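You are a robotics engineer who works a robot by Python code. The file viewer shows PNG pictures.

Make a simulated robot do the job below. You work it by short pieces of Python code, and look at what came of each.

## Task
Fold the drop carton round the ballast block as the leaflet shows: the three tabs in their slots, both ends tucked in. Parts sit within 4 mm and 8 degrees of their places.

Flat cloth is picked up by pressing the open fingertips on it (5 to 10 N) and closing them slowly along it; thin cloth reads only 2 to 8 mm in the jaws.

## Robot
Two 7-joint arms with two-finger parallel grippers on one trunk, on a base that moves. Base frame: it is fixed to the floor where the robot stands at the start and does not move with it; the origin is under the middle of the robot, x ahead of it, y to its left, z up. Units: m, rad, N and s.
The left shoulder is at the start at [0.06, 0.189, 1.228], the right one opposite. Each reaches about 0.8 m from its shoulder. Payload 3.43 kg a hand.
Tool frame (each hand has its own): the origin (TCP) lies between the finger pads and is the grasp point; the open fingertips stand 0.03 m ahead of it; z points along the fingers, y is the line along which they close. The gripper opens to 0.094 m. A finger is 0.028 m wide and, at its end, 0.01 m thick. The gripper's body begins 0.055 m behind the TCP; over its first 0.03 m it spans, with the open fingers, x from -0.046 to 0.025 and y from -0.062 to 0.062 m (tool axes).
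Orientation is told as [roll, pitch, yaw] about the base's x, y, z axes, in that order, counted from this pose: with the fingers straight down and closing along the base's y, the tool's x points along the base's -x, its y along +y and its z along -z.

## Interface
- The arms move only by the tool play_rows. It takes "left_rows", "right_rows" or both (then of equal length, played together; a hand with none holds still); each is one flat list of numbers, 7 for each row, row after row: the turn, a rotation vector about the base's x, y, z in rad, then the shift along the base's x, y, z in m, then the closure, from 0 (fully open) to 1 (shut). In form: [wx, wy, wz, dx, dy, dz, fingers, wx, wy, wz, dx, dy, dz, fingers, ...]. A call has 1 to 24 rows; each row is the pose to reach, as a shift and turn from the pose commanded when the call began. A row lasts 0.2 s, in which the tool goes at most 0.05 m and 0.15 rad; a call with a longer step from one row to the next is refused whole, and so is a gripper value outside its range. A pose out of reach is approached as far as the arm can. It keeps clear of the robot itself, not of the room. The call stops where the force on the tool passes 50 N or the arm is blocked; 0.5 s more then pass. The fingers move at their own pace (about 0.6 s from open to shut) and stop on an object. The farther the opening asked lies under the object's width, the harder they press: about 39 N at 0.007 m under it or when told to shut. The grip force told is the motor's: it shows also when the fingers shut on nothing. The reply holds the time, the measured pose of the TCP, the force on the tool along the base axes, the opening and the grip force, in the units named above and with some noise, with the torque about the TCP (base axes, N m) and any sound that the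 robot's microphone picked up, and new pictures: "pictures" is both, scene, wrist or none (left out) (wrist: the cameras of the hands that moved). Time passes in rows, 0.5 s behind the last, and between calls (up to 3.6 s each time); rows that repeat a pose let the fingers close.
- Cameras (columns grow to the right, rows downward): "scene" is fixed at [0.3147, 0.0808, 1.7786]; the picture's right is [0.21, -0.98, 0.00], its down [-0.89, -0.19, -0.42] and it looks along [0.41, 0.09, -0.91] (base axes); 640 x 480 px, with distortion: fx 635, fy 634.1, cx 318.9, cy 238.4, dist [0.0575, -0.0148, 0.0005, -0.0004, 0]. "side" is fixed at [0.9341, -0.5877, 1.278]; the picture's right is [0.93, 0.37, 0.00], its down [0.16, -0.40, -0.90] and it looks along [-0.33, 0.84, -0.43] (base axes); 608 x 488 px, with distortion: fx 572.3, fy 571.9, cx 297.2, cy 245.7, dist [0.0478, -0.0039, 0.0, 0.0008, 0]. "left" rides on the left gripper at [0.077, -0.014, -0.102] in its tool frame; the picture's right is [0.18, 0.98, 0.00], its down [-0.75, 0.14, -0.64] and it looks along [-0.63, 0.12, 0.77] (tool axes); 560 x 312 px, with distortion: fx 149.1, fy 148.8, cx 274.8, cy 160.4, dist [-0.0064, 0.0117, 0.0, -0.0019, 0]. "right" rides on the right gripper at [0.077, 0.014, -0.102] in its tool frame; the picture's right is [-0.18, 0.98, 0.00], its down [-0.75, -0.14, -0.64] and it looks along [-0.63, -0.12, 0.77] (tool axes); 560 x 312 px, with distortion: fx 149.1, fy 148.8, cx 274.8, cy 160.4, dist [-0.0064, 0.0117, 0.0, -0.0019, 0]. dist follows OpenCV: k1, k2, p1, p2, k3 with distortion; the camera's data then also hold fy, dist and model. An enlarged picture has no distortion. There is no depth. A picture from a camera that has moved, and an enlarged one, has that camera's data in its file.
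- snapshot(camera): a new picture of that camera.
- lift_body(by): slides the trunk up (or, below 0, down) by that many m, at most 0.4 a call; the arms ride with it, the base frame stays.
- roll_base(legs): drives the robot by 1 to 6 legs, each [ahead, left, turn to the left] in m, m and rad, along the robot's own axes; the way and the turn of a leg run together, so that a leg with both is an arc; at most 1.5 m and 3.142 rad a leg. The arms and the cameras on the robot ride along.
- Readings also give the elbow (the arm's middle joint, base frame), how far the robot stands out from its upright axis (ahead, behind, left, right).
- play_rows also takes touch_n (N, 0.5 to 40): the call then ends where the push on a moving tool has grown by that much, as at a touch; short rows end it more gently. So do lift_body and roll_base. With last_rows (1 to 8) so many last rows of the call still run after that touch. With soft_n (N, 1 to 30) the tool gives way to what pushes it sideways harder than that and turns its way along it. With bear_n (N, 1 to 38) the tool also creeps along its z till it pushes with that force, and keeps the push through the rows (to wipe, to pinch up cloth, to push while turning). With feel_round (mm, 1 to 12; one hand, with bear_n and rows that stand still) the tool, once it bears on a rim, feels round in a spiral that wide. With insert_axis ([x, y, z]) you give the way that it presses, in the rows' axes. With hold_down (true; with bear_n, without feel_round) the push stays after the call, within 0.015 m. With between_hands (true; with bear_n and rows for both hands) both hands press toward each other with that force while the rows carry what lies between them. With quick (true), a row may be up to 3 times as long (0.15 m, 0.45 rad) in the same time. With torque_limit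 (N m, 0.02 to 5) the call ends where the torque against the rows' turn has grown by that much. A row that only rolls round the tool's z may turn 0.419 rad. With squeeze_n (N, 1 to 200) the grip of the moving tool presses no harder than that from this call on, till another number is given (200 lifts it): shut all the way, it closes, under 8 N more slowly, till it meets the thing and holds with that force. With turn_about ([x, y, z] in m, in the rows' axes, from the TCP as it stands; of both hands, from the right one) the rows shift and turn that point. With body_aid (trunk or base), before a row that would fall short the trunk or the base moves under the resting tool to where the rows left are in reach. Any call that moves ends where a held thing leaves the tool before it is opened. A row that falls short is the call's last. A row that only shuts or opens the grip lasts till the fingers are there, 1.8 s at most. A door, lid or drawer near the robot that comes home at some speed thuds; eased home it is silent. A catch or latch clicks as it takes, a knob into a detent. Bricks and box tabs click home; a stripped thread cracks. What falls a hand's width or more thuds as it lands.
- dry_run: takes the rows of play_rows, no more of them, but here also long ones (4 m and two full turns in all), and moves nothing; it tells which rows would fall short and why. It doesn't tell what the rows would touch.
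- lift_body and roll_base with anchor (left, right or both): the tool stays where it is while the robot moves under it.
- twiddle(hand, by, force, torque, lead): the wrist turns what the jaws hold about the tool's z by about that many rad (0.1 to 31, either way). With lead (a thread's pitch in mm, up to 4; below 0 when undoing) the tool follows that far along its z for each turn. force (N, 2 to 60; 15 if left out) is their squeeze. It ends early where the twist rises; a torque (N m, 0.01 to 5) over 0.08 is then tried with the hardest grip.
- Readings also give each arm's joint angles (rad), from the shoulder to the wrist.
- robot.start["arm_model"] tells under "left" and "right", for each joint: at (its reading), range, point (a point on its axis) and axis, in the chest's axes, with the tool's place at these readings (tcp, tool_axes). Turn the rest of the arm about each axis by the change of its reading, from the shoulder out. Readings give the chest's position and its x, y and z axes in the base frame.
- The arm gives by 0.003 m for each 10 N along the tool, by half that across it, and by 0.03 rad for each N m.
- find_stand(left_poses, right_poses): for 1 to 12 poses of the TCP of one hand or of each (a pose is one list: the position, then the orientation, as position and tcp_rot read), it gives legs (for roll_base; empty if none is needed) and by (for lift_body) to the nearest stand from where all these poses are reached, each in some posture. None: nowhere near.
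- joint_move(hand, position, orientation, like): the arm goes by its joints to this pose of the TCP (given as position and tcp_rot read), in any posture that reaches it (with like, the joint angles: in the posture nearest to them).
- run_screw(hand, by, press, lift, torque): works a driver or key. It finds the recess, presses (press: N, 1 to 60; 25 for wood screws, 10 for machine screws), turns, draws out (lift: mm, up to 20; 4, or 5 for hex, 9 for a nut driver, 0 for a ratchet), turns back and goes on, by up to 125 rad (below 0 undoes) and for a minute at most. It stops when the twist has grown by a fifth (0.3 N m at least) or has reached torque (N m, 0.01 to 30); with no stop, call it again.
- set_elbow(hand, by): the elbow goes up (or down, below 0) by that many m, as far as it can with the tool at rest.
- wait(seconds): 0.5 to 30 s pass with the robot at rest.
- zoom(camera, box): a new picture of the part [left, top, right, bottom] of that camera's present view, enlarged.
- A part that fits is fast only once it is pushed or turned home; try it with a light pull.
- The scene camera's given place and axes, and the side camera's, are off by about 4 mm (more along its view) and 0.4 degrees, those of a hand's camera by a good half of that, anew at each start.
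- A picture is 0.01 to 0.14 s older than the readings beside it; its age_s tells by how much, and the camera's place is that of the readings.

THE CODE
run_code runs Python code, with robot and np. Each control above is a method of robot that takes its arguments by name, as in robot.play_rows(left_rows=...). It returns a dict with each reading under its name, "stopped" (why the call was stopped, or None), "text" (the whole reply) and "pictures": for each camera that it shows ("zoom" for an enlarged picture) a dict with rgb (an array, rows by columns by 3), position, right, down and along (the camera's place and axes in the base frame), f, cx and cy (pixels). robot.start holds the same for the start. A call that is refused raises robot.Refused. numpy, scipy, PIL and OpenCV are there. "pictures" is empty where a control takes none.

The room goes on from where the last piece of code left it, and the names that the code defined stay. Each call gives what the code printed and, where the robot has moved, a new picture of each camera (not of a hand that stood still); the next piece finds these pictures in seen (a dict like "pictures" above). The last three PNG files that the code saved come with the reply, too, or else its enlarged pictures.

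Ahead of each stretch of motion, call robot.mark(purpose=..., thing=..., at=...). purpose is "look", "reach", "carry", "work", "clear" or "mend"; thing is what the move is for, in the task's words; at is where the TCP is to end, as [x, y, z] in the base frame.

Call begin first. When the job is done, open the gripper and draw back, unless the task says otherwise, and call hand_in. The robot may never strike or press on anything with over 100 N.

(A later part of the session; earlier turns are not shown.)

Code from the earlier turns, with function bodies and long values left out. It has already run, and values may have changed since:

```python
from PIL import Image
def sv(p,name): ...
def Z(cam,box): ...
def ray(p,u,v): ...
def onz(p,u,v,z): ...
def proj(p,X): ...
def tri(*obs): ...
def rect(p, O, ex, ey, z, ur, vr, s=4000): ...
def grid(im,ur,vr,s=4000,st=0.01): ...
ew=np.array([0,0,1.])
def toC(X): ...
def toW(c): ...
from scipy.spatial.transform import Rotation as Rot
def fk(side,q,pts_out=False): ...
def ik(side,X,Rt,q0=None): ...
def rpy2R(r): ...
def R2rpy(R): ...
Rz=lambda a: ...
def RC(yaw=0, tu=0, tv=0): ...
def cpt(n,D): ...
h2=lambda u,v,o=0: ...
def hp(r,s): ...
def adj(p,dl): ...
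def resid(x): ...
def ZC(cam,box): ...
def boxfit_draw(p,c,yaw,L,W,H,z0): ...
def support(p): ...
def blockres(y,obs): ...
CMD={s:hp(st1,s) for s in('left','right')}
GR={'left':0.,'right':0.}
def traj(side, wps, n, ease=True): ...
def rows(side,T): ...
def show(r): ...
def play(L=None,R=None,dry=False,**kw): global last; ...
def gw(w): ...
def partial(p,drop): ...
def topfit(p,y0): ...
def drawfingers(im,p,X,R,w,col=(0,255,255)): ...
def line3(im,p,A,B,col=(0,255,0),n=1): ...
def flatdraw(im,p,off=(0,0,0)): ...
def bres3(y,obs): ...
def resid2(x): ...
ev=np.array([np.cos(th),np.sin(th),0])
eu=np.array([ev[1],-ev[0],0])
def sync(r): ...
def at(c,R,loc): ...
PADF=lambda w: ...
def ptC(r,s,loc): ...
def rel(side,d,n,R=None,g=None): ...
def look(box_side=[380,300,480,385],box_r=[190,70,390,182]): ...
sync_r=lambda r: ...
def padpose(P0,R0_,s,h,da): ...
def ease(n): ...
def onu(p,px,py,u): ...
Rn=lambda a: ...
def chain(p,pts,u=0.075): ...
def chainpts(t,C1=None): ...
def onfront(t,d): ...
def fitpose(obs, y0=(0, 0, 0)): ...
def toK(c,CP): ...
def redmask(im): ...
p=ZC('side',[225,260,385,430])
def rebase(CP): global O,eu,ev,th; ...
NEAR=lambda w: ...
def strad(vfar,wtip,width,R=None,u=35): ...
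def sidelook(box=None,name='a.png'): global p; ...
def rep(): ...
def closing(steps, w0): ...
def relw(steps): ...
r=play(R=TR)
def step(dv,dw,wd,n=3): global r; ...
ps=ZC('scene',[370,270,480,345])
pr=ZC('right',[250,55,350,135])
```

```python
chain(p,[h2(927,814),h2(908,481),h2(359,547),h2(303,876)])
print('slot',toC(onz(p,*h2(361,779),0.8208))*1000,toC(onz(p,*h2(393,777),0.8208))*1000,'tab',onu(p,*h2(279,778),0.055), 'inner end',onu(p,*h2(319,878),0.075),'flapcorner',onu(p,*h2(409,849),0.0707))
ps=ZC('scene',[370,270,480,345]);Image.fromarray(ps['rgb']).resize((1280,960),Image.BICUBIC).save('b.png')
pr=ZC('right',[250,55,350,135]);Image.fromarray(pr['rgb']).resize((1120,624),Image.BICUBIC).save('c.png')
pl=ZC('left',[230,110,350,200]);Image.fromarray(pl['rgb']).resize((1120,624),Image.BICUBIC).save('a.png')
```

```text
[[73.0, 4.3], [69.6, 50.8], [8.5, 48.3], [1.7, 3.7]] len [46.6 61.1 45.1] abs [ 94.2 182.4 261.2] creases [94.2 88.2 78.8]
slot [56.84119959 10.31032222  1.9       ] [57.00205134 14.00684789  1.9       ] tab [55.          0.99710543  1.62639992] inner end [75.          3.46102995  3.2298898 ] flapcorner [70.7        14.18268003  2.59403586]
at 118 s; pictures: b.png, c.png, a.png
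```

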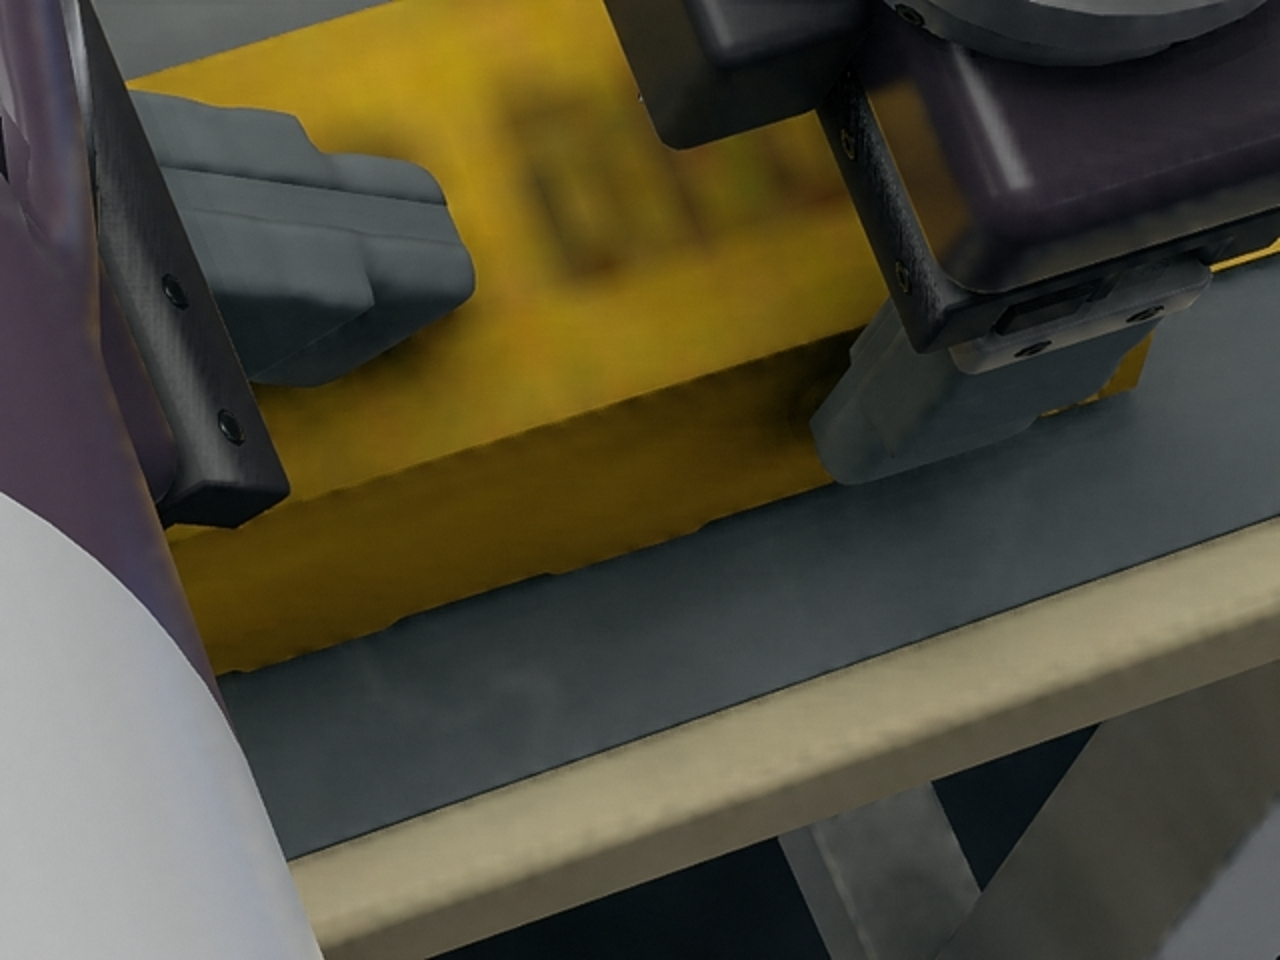

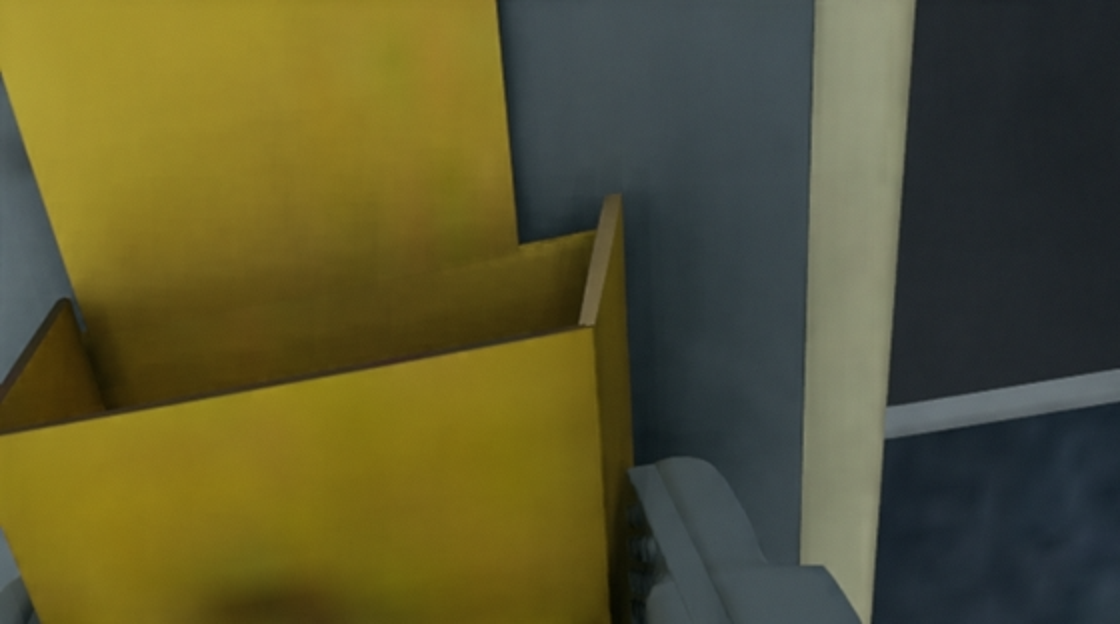

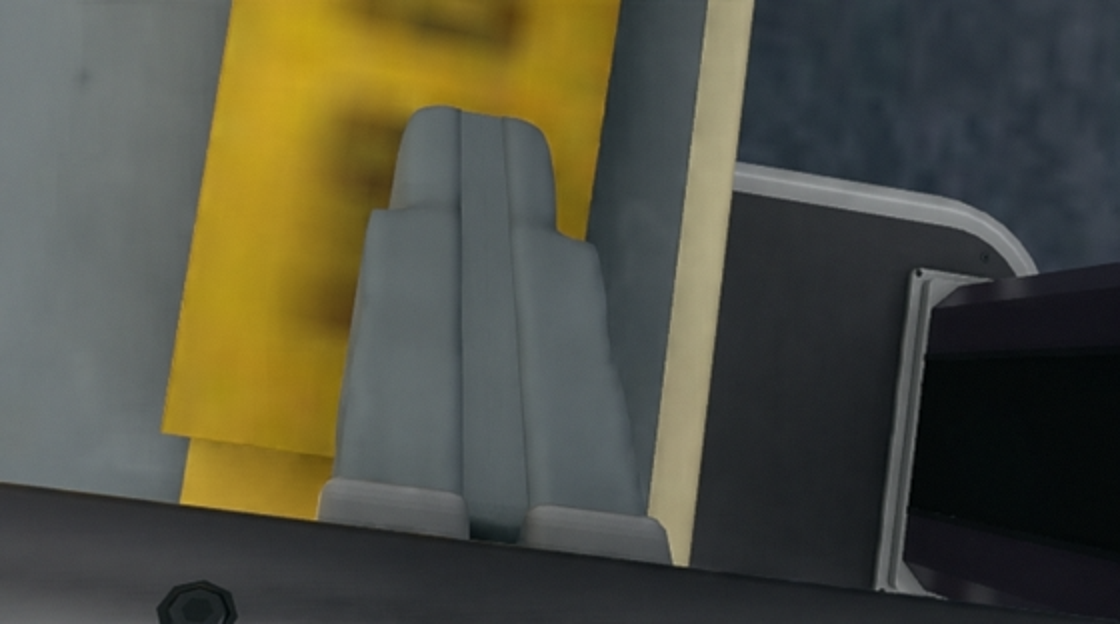

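```python
def rollabout(pv,deg,dv=0,dw=0,n=3):
    X0,R0_=CMD['right'];P=toW(np.array(pv)/1000);T=[]
    for i in range(n):
        k=(i+1)/n;Q=Rot.from_rotvec(-eu*np.radians(deg*k)).as_matrix()
        T.append((P+Q@(X0-P)+(dv*ev+dw*ew)/1000*k,Q@R0_,GR['right']))
    return T
print(R2rpy(hp(r,'right')[1]), np.degrees(np.arcsin(-hp(r,'right')[1][:,2]@ev)))
T=rollabout([37,69.6,50.8],3.0,0,0);T+=[T[-1]]
robot.mark(purpose='work',thing='front wall of the drop carton',at=list(T[-1][0]))
r=play(R=T);rep();sidelook([255,310,355,400]);
```

```text
[-7.200e-02 -2.000e-03  2.092e+00] -4.124690920253184
stopped: None  t 118.6
left C [-53.4  29.6  82.1] cmd [-53.8  29.2  82.8] rerr 0.2 F [1.4 0.4 1.6] w 0.0 30.5 q [-0.134, 0.342, 1.484, 1.07, 1.428, 0.738, 0.37]
right C [36.2 36.3 60.7] cmd [36.9 36.5 61.2] rerr 0.2 F [-1.   0.6 -2.2] w 0.0656 3.8 q [-0.354, 0.77, 0.538, 1.813, -1.794, 0.003, 0.597]
  | right joints allow a turn about the tool's z of: [4.189, -4.538]
far [36.  69.6 31.3] near [36.2  4.  30.1] left [-43.7  29.6  50.5]
at 119 s; pictures: scene, right, side, a.png
```

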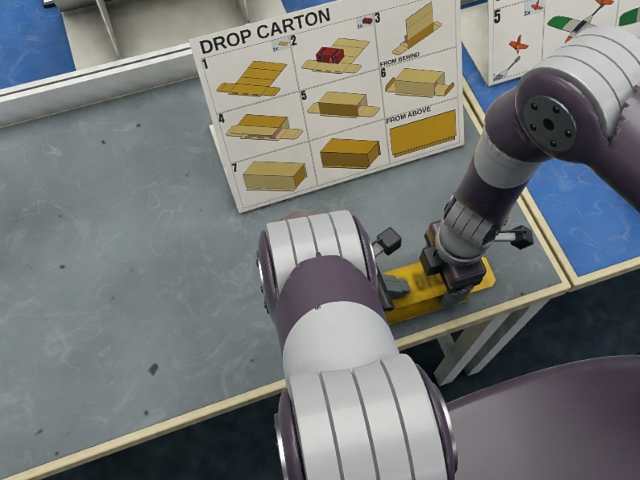

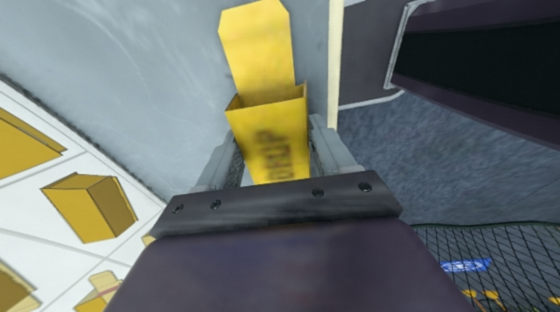

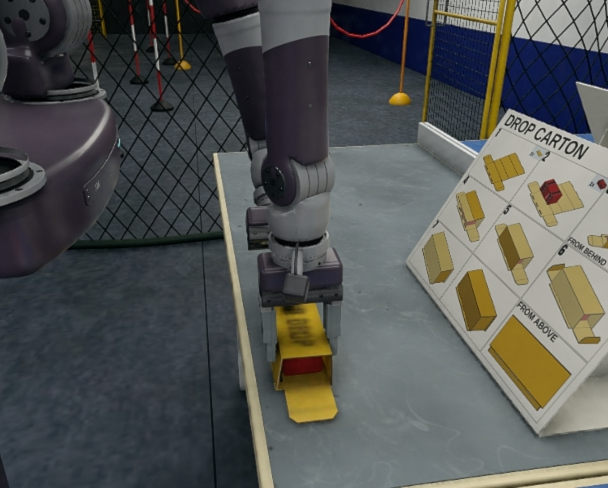

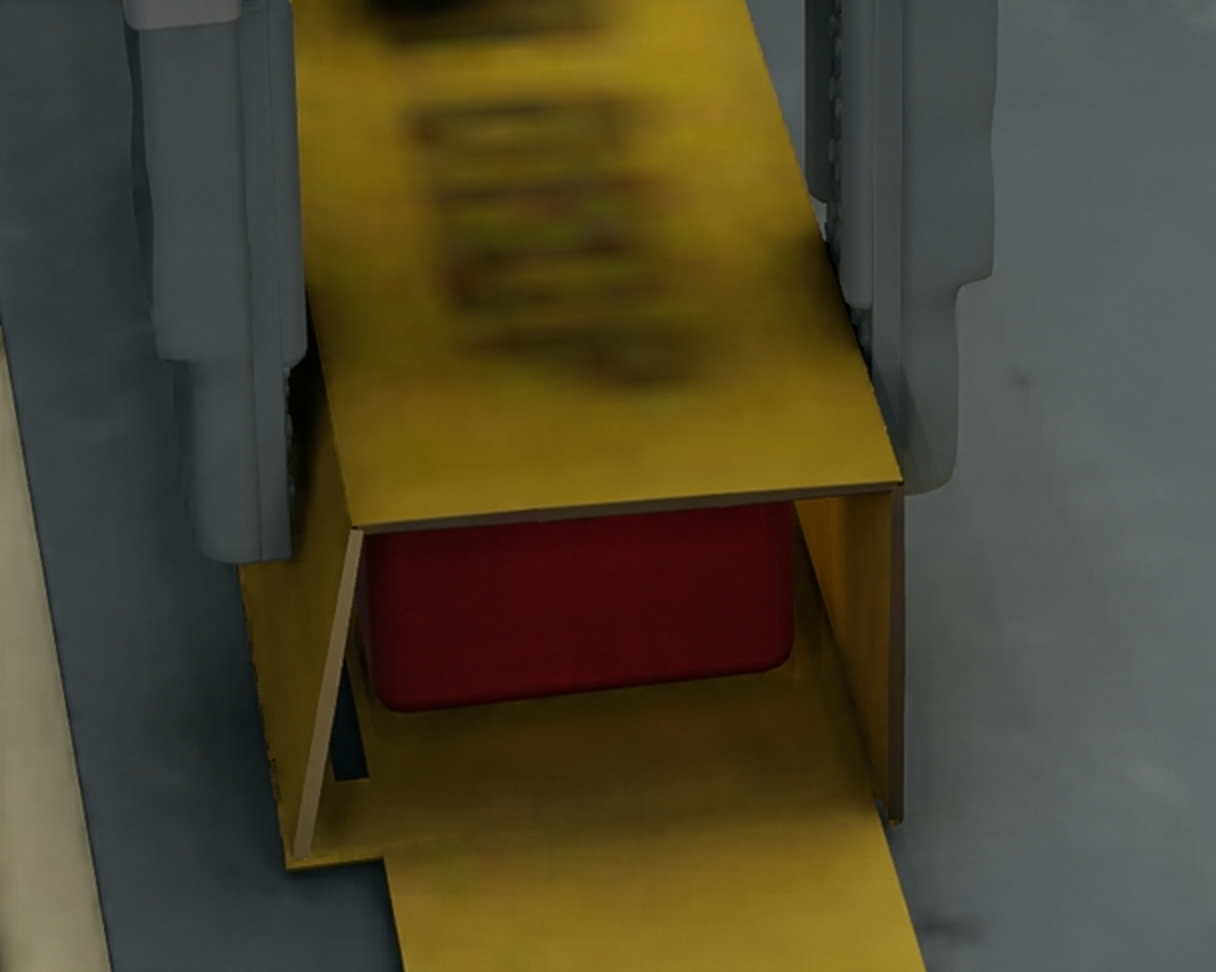

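```python
chain(p,[h2(903,821),h2(903,483),h2(352,526),h2(293,853)])
print('slot',toC(onz(p,*h2(335,780),0.8210))*1000,toC(onz(p,*h2(369,778),0.8210))*1000,'lip',onu(p,*h2(285,864),0.0707), 'inner end',onu(p,*h2(308,856),0.075))
ps=ZC('scene',[370,270,480,345]);Image.fromarray(ps['rgb']).resize((1280,960),Image.BICUBIC).save('b.png')
```

```text
[[70.3, 3.6], [69.1, 50.6], [7.8, 51.1], [0.6, 7.1]] len [47.  61.3 44.6] abs [ 91.5 179.5 260.7] creases [91.5 88.  81.2]
slot [56.84700981  7.29676697  2.1       ] [57.03992428 11.21784461  2.1       ] lip [7.07000000e+01 5.06790825e-02 2.08883175e+00] inner end [75.          2.26867827  6.47690875]
at 119 s; pictures: b.png
```

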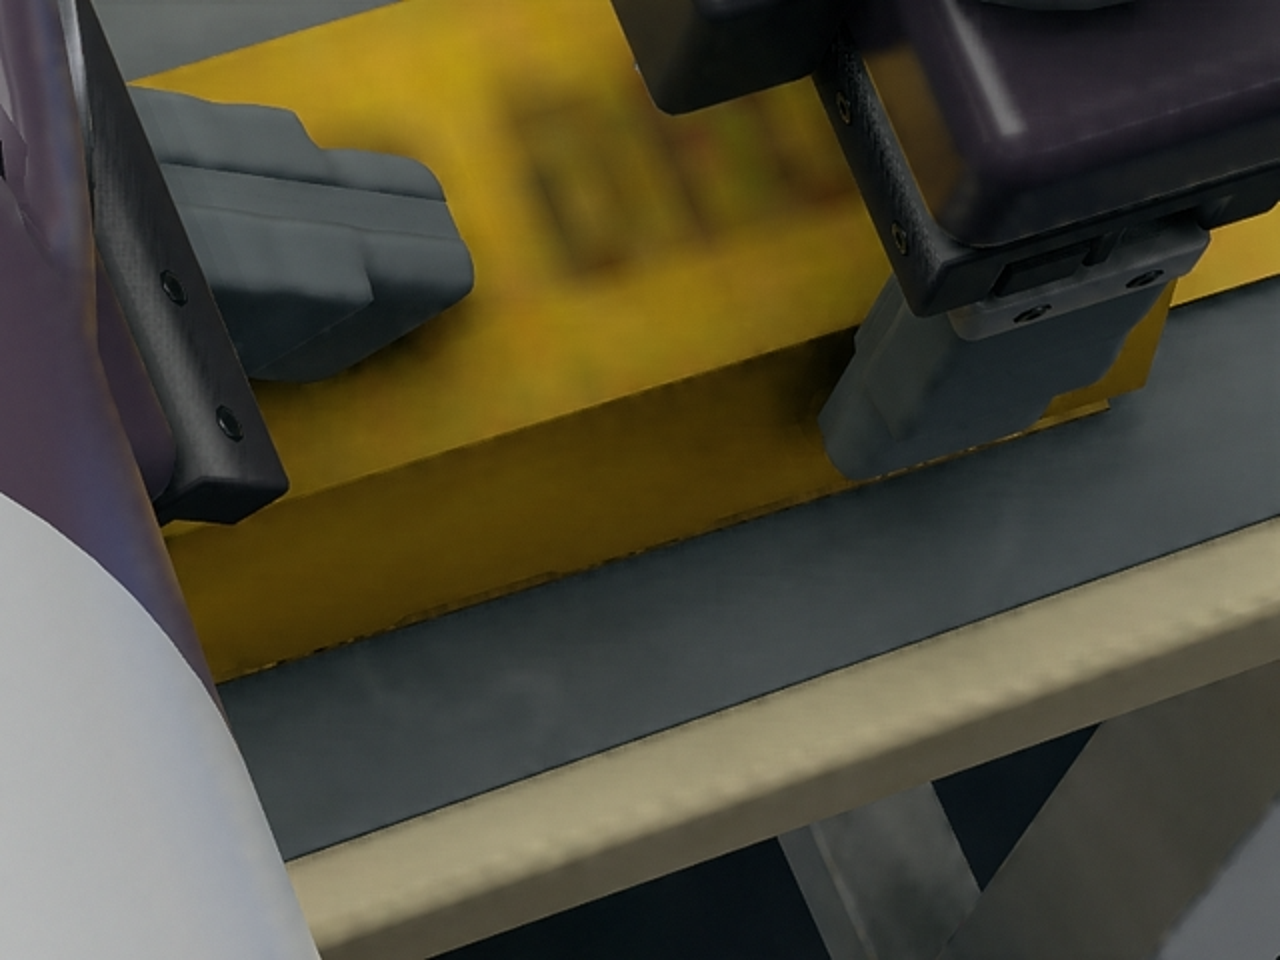

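```python
robot.mark(purpose='work',thing='tabs of the drop carton',at=list(CMD['right'][0]))
step(1.5,-0.5,60.5,n=2)
ps=ZC('scene',[370,270,480,345]);Image.fromarray(ps['rgb']).resize((1280,960),Image.BICUBIC).save('b.png')
```

```text
stopped: None  t 120.4
left C [-53.5  29.   81.6] cmd [-53.8  29.2  82.8] rerr 0.3 F [ 0.8 -0.4 -0.1] w 0.0 29.8 q [-0.134, 0.346, 1.484, 1.068, 1.426, 0.737, 0.37]
right C [37.4 37.4 59.9] cmd [36.9 38.  60.7] rerr 0.1 F [ 1.  -0.5  2.7] w 0.0648 16.4 q [-0.353, 0.785, 0.508, 1.827, -1.792, 0.005, 0.59]
  | right joints allow a turn about the tool's z of: [4.189, -4.538]
far [37.1 70.3 30.6] near [37.5  5.6 29.3] left [-43.8  29.1  49.9]
at 120 s; pictures: scene, side, a.png, b.png
```

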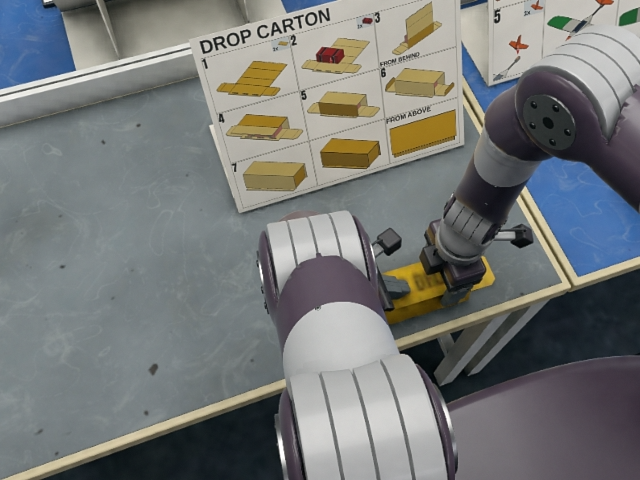

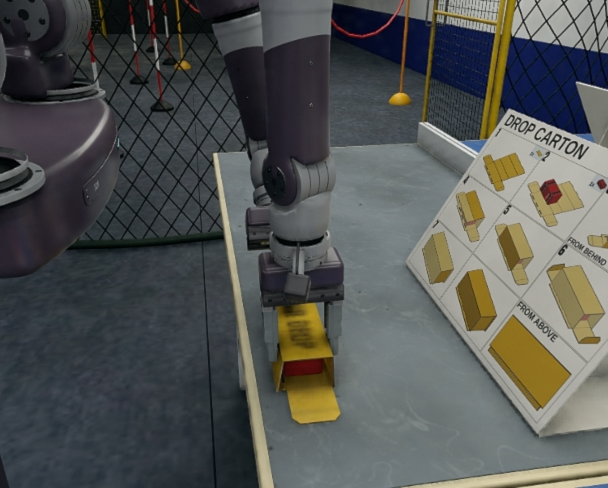

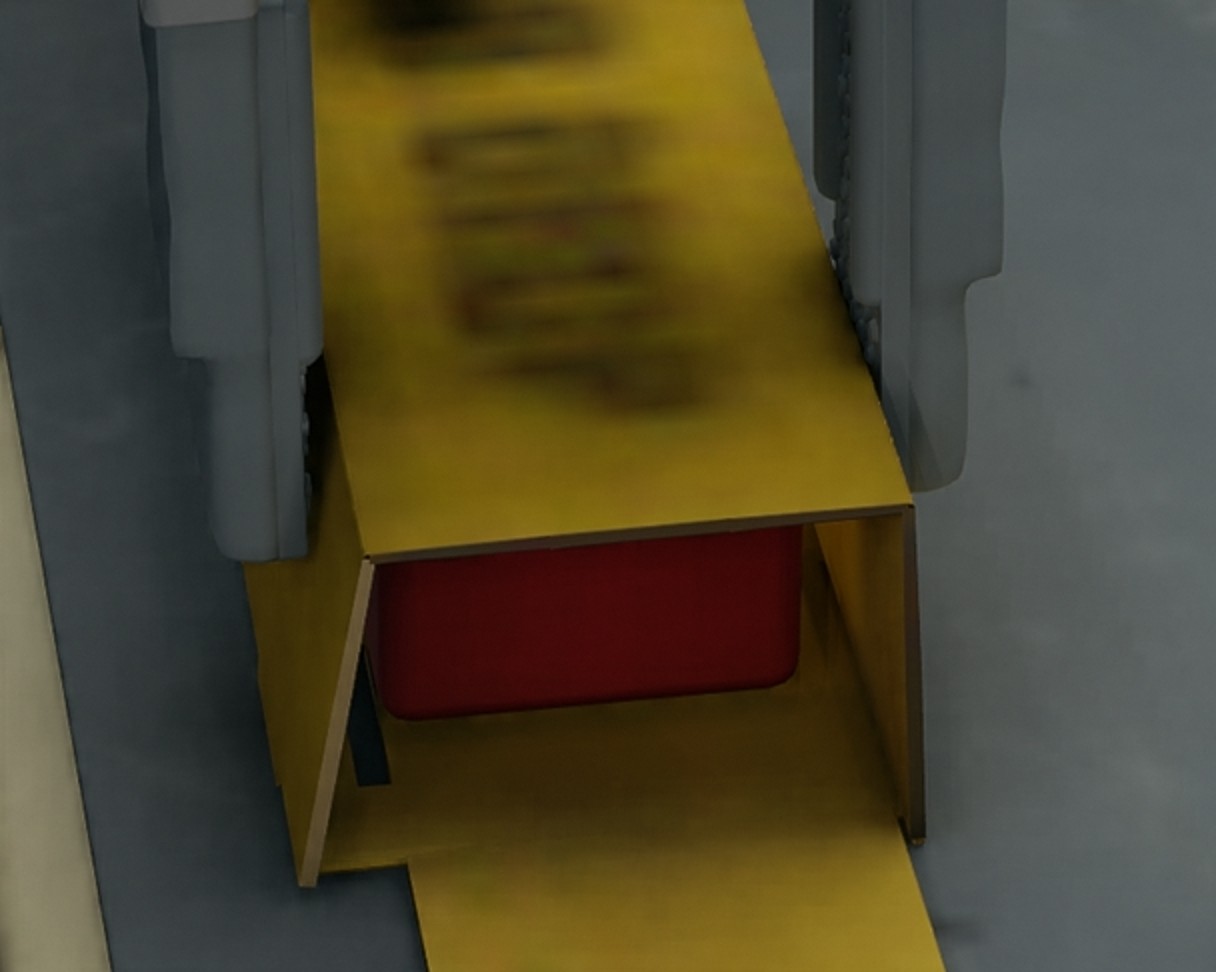

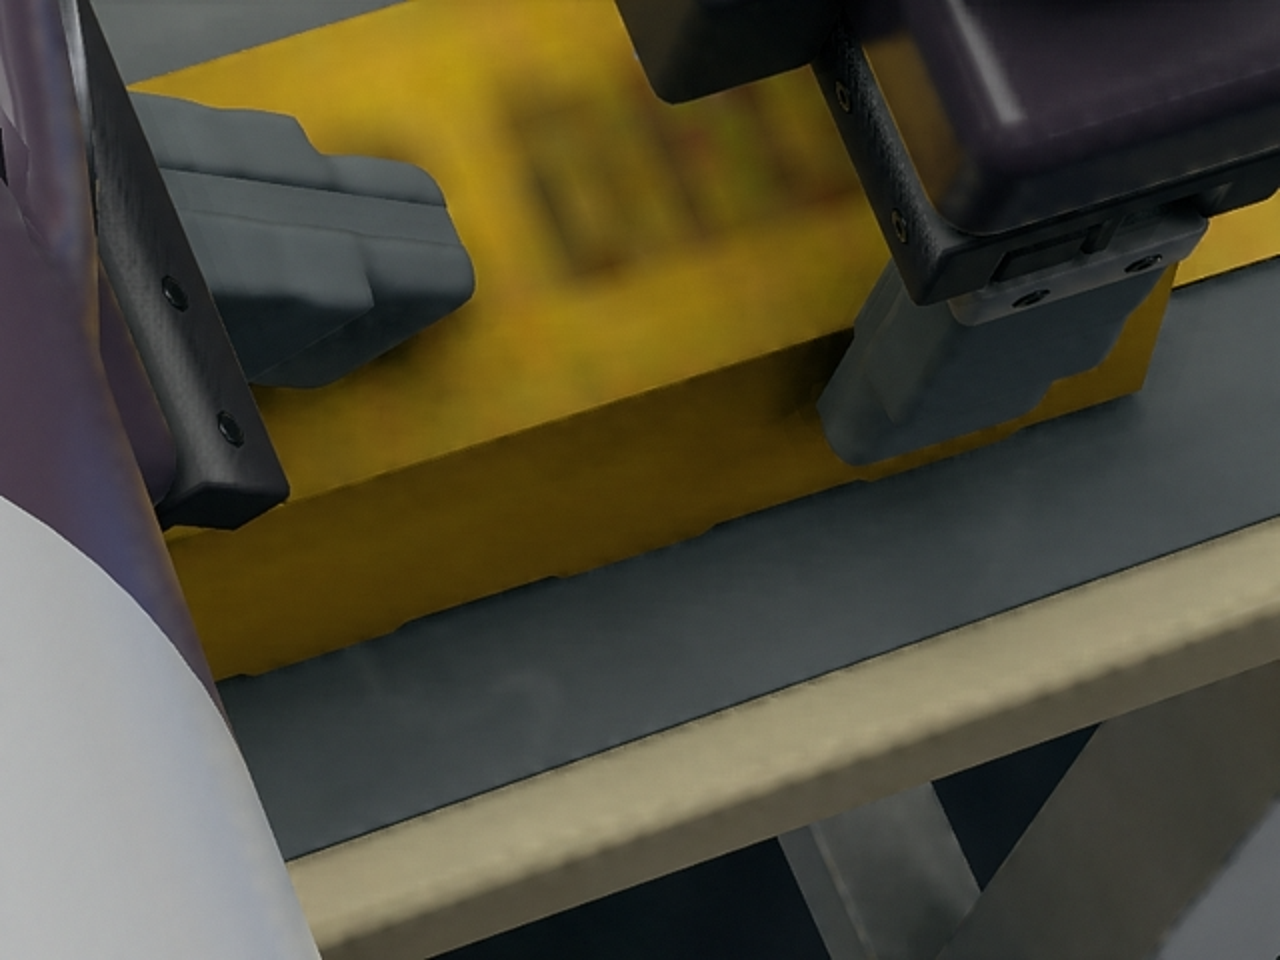

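```python
X0,R=CMD['right'];XL,RLc=CMD['left']
TR=[(X0+ew*h/1000,R,1.0) for h in(0,0.3,1.5,3,4.3,5,5,5,5)]
TL=[(XL+ew*h/1000,RLc,1.0) for h in(2,4,5.5,6,6,6,6,6,6)]
robot.mark(purpose='mend',thing='tabs of the drop carton',at=list(TR[-1][0]))
r=play(L=TL,R=TR,squeeze_n=7.5);rep();sidelook([255,310,355,400])
ps=ZC('scene',[370,270,480,345]);Image.fromarray(ps['rgb']).resize((1280,960),Image.BICUBIC).save('b.png')
```

```text
stopped: None  t 122.2
left C [-52.3  29.4  89.2] cmd [-53.8  29.2  88.8] rerr 0.3 F [ 0.2 -0.7  0.1] w 0.0 30.5 q [-0.136, 0.316, 1.482, 1.093, 1.421, 0.738, 0.38]
right C [37.3 37.6 66.2] cmd [36.9 38.  65.7] rerr 0.4 F [ 1.  -0.5 -1.8] w 0.0618 4.8 q [-0.353, 0.813, 0.429, 1.881, -1.787, 0.005, 0.588]
  | left_mean force: [-0.04, 0.21, -0.03]
  | right_mean force: [0.33, -0.55, -1.73]
  | left joints allow a turn about the tool's z of: [3.491, -3.142]
  | right joints allow a turn about the tool's z of: [4.189, -4.538]
far [37.  68.9 36.6] near [37.4  7.1 35.8] left [-42.6  29.4  57.5]
at 122 s; pictures: scene, right, left, side, a.png, b.png
```

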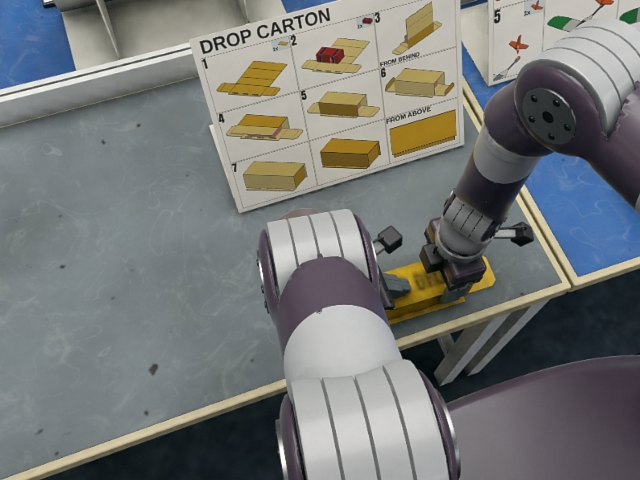

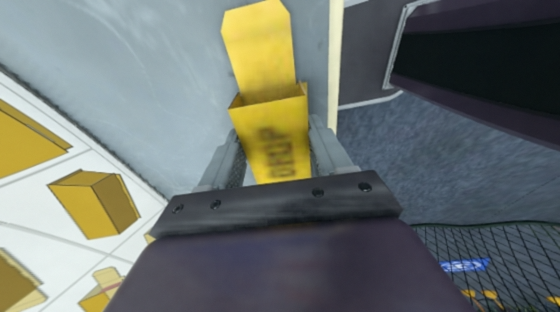

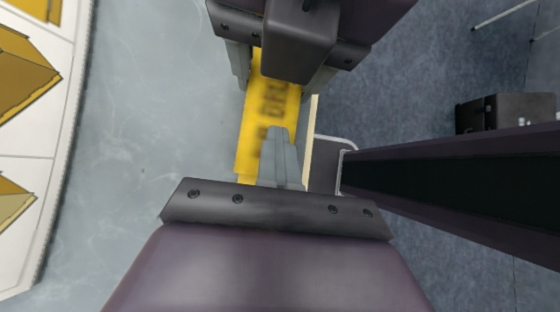

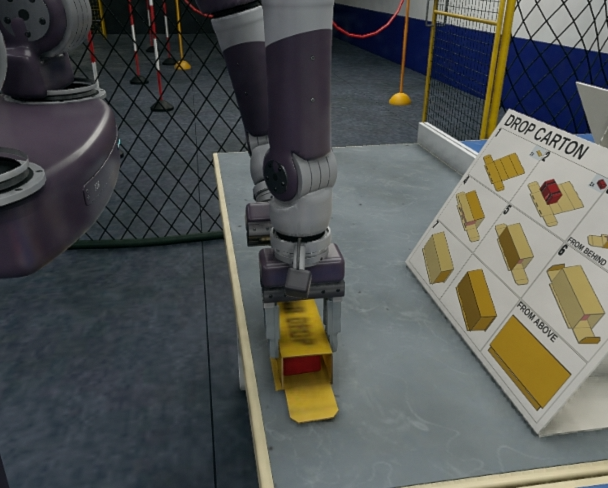

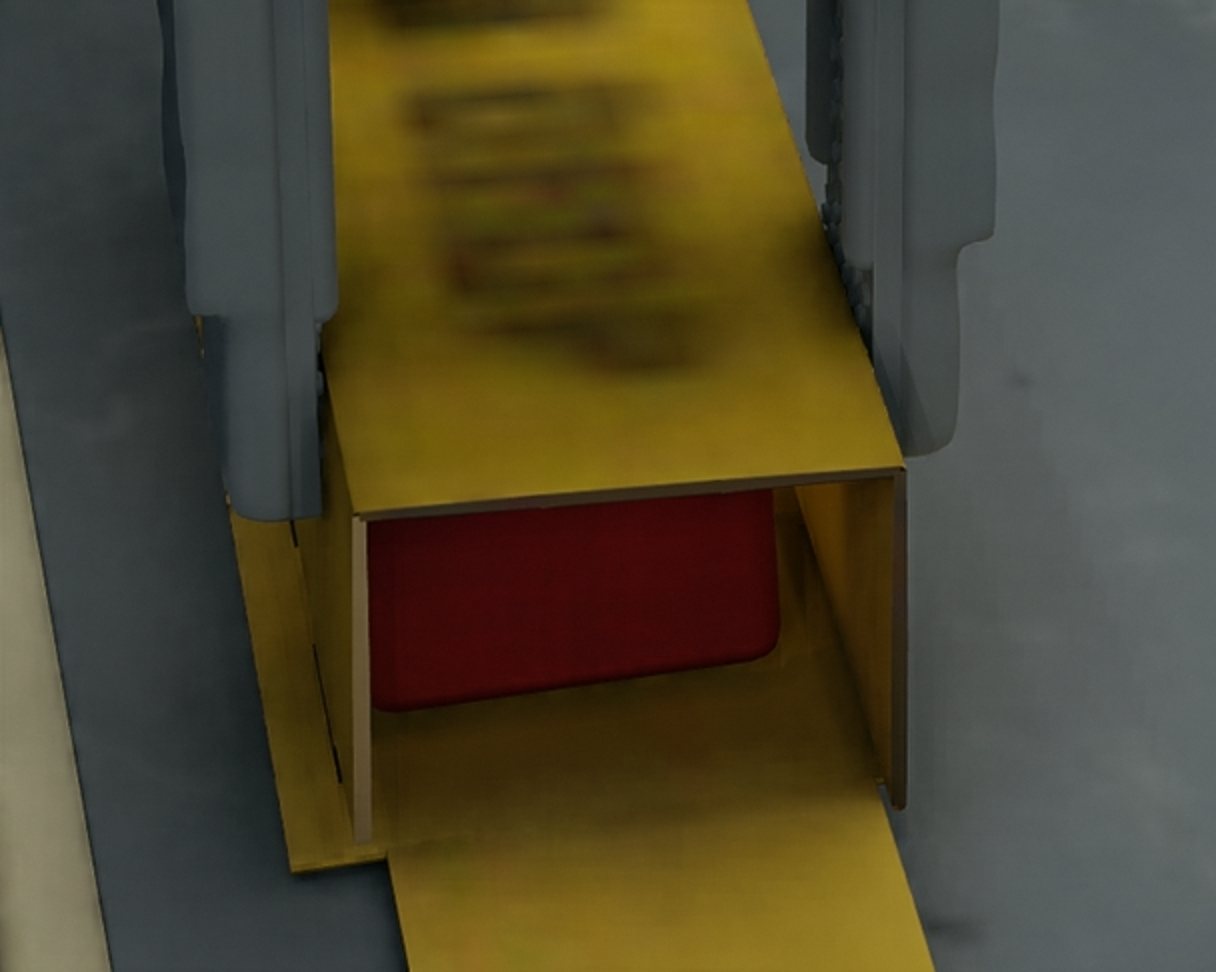

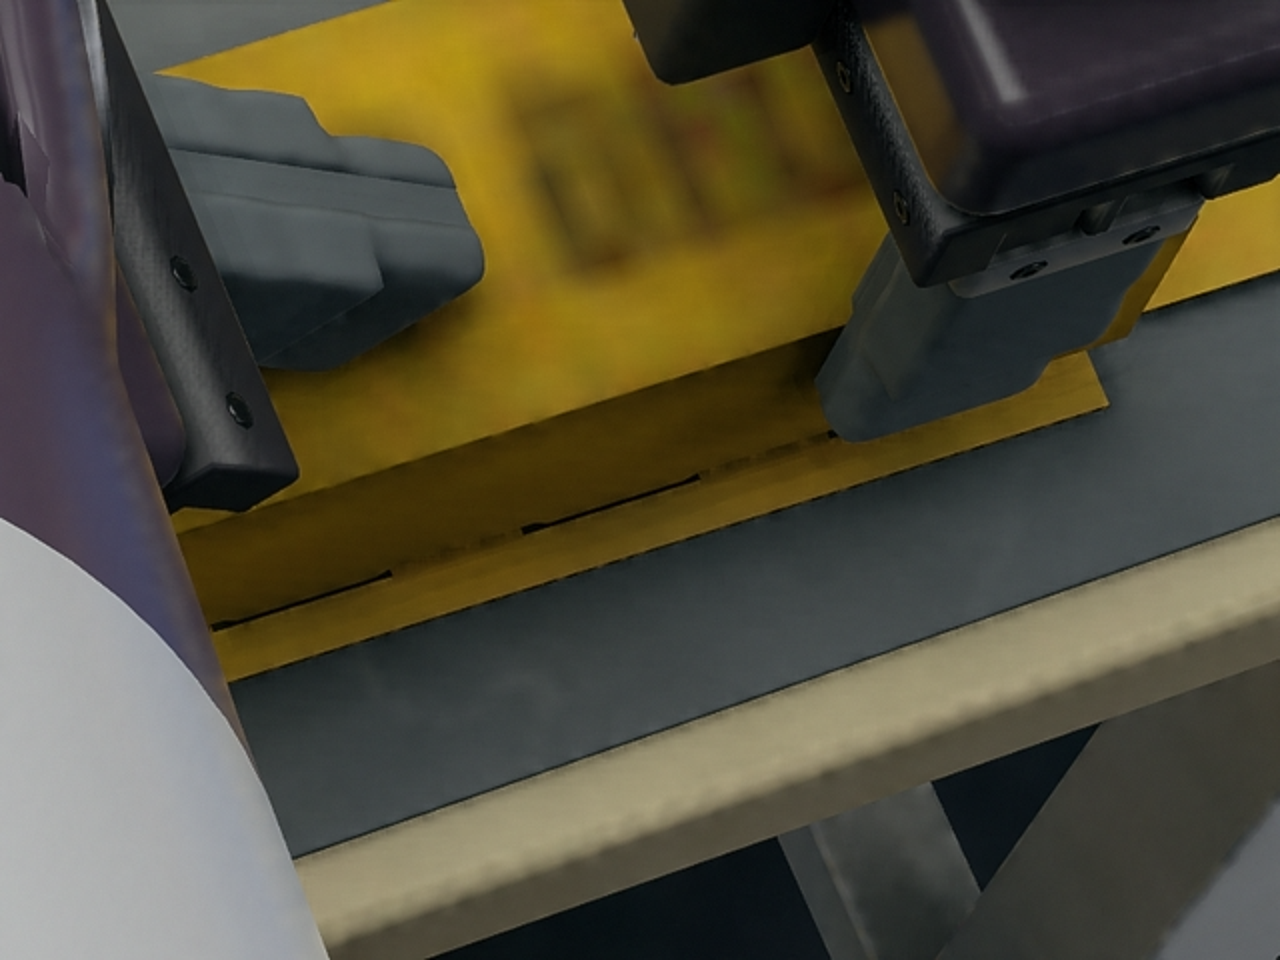

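```python
chain(p,[h2(907,807),h2(906,468),h2(353,514),h2(357,843)])
print('slot outer',toC(onz(p,*h2(340,783),0.8212))*1000,'lip',onu(p,*h2(290,866),0.0707), 'inner end',onu(p,*h2(372,841),0.075))
print('block rear/bottom',onu(p,*h2(779,630),0.0495),onu(p,*h2(400,711),0.048),onu(p,*h2(750,661),0.048))
```

```text
[[70.7, 5.6], [69.4, 52.6], [7.9, 52.7], [7.8, 7.7]] len [47.  61.4 45.1] abs [ 91.6 179.8 269.8] creases [91.6 88.2 90. ]
slot outer [57.70795149  7.78165637  2.3       ] lip [70.7         0.61300012  1.73929654] inner end [75.          9.51290912  7.75841741]
block rear/bottom [49.5        60.36813899 12.12143228] [48.         15.93967568  4.12000886] [48.         57.2764278   6.83638324]
at 122 s; pictures: none, as the robot has not moved
```

```python
X0,R=CMD['right']
TR=[(X0+ew*h/1000+ev*v/1000,R,1.0) for h,v in((0,0),(0,0),(-0.6,0),(-1.4,-0.2),(-2.2,-0.3),(-3,-0.4),(-3.4,-0.4))]
robot.mark(purpose='work',thing='tabs of the drop carton',at=list(X0-0.006*ew))
r=play(R=TR,squeeze_n=13);rep();sidelook([255,310,355,400])
ps=ZC('scene',[370,270,480,345]);Image.fromarray(ps['rgb']).resize((1280,960),Image.BICUBIC).save('b.png')
```

```text
stopped: None  t 123.8
left C [-52.3  29.4  89.1] cmd [-53.8  29.2  88.8] rerr 0.3 F [0.  0.7 0.9] w 0.0 30.3 q [-0.136, 0.318, 1.482, 1.093, 1.421, 0.738, 0.38]
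right C [38.6 37.5 63.5] cmd [36.9 37.6 62.3] rerr 0.2 F [0.9 1.7 1.5] w 0.061 10.8 q [-0.354, 0.778, 0.511, 1.831, -1.785, 0.007, 0.59]
  | right joints allow a turn about the tool's z of: [4.189, -4.538]
far [38.4 68.7 34.2] near [38.5  7.7 32.8] left [-42.6  29.4  57.4]
at 124 s; pictures: scene, right, side, a.png, b.png
```

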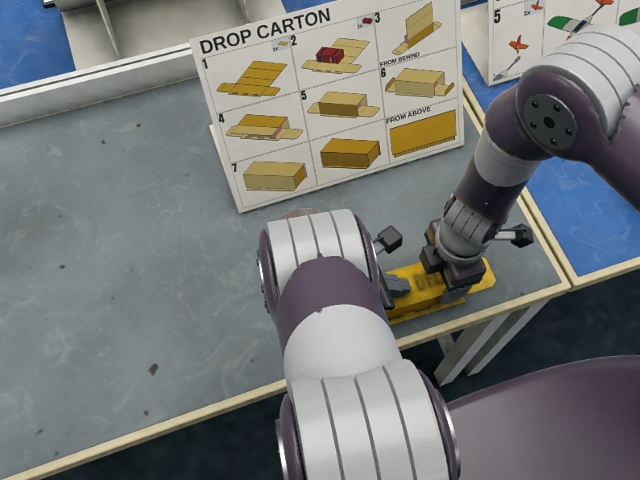

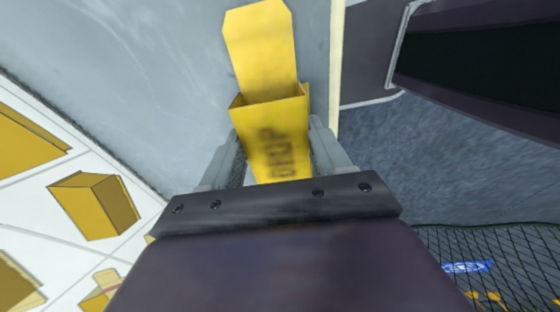

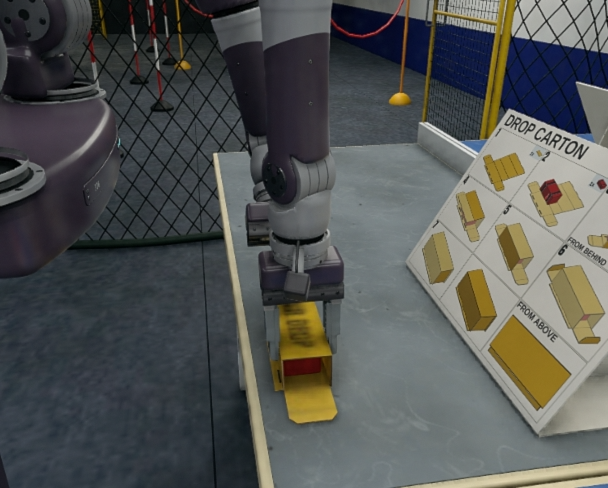

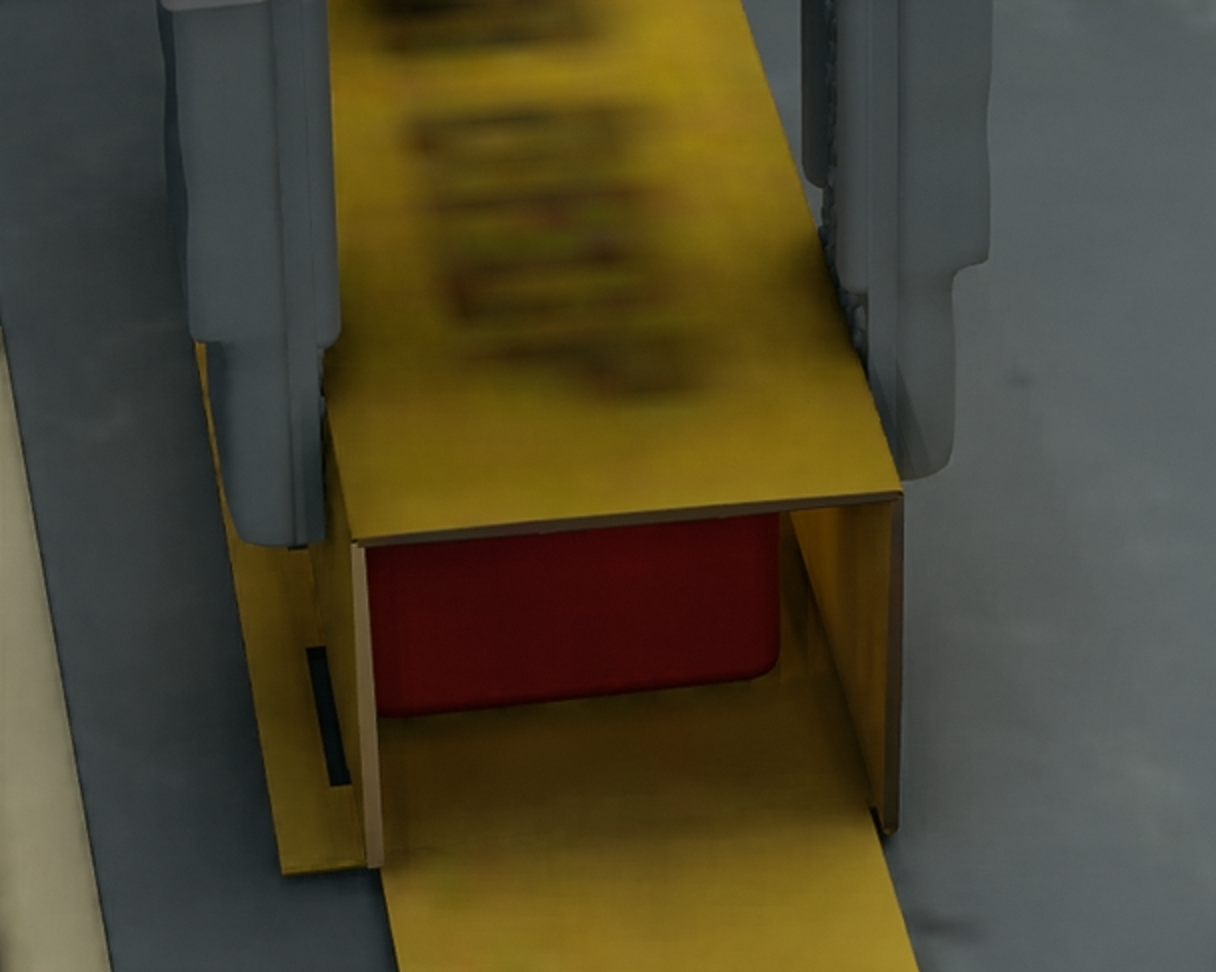

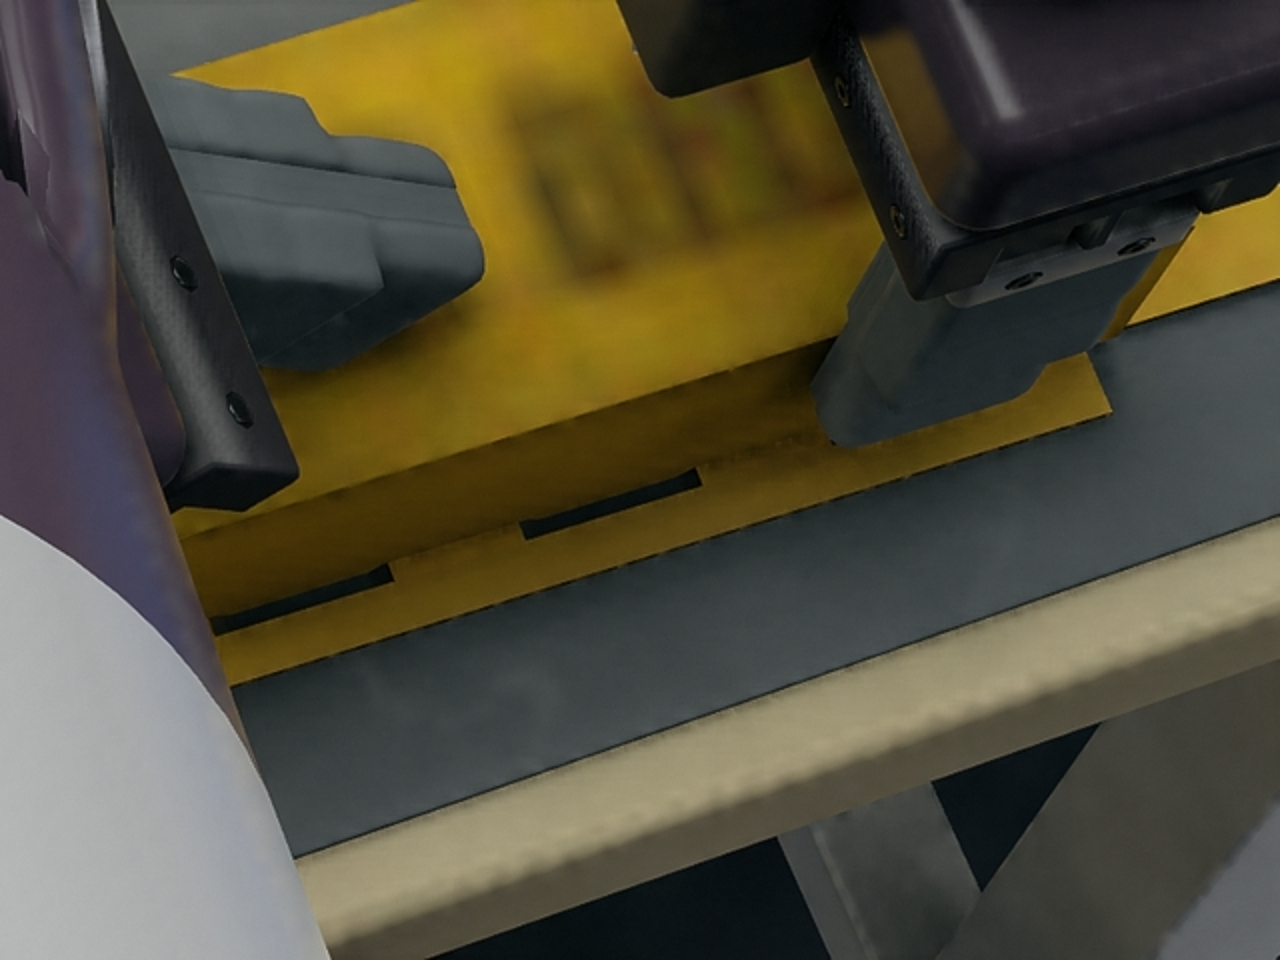

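```python
chain(p,[h2(898,831),h2(903,492),h2(351,541),h2(367,867)])
print('slot outer',toC(onz(p,*h2(331,786),0.8209))*1000,'vis',toC(onz(p,*h2(351,784),0.8209))*1000,'lip',onu(p,*h2(281,872),0.0707), 'inner end',onu(p,*h2(383,866),0.075))
print('block rear/bottom',onu(p,*h2(779,650),0.0495),onu(p,*h2(400,717),0.048),onu(p,*h2(750,680),0.048))
p2=ZC('side',[268,355,308,395]);Image.fromarray(p2['rgb']).resize((1216,972),Image.BICUBIC).save('a.png')
```

```text
[[69.7, 2.3], [69.1, 49.4], [7.7, 49.2], [8.9, 4.2]] len [47.1 61.4 45. ] abs [ 90.8 180.2 271.6] creases [90.8 89.4 91.4]
slot outer [57.72439948  6.73357819  2.        ] vis [57.69187076  9.05368207  2.        ] lip [70.7        -0.42304007  1.00504461] inner end [75.         10.71741209  4.08847761]
block rear/bottom [49.5        60.4174116   9.23517652] [48.         15.93148081  3.25260195] [48.         57.31791414  4.07574267]
at 124 s; pictures: a.png
```

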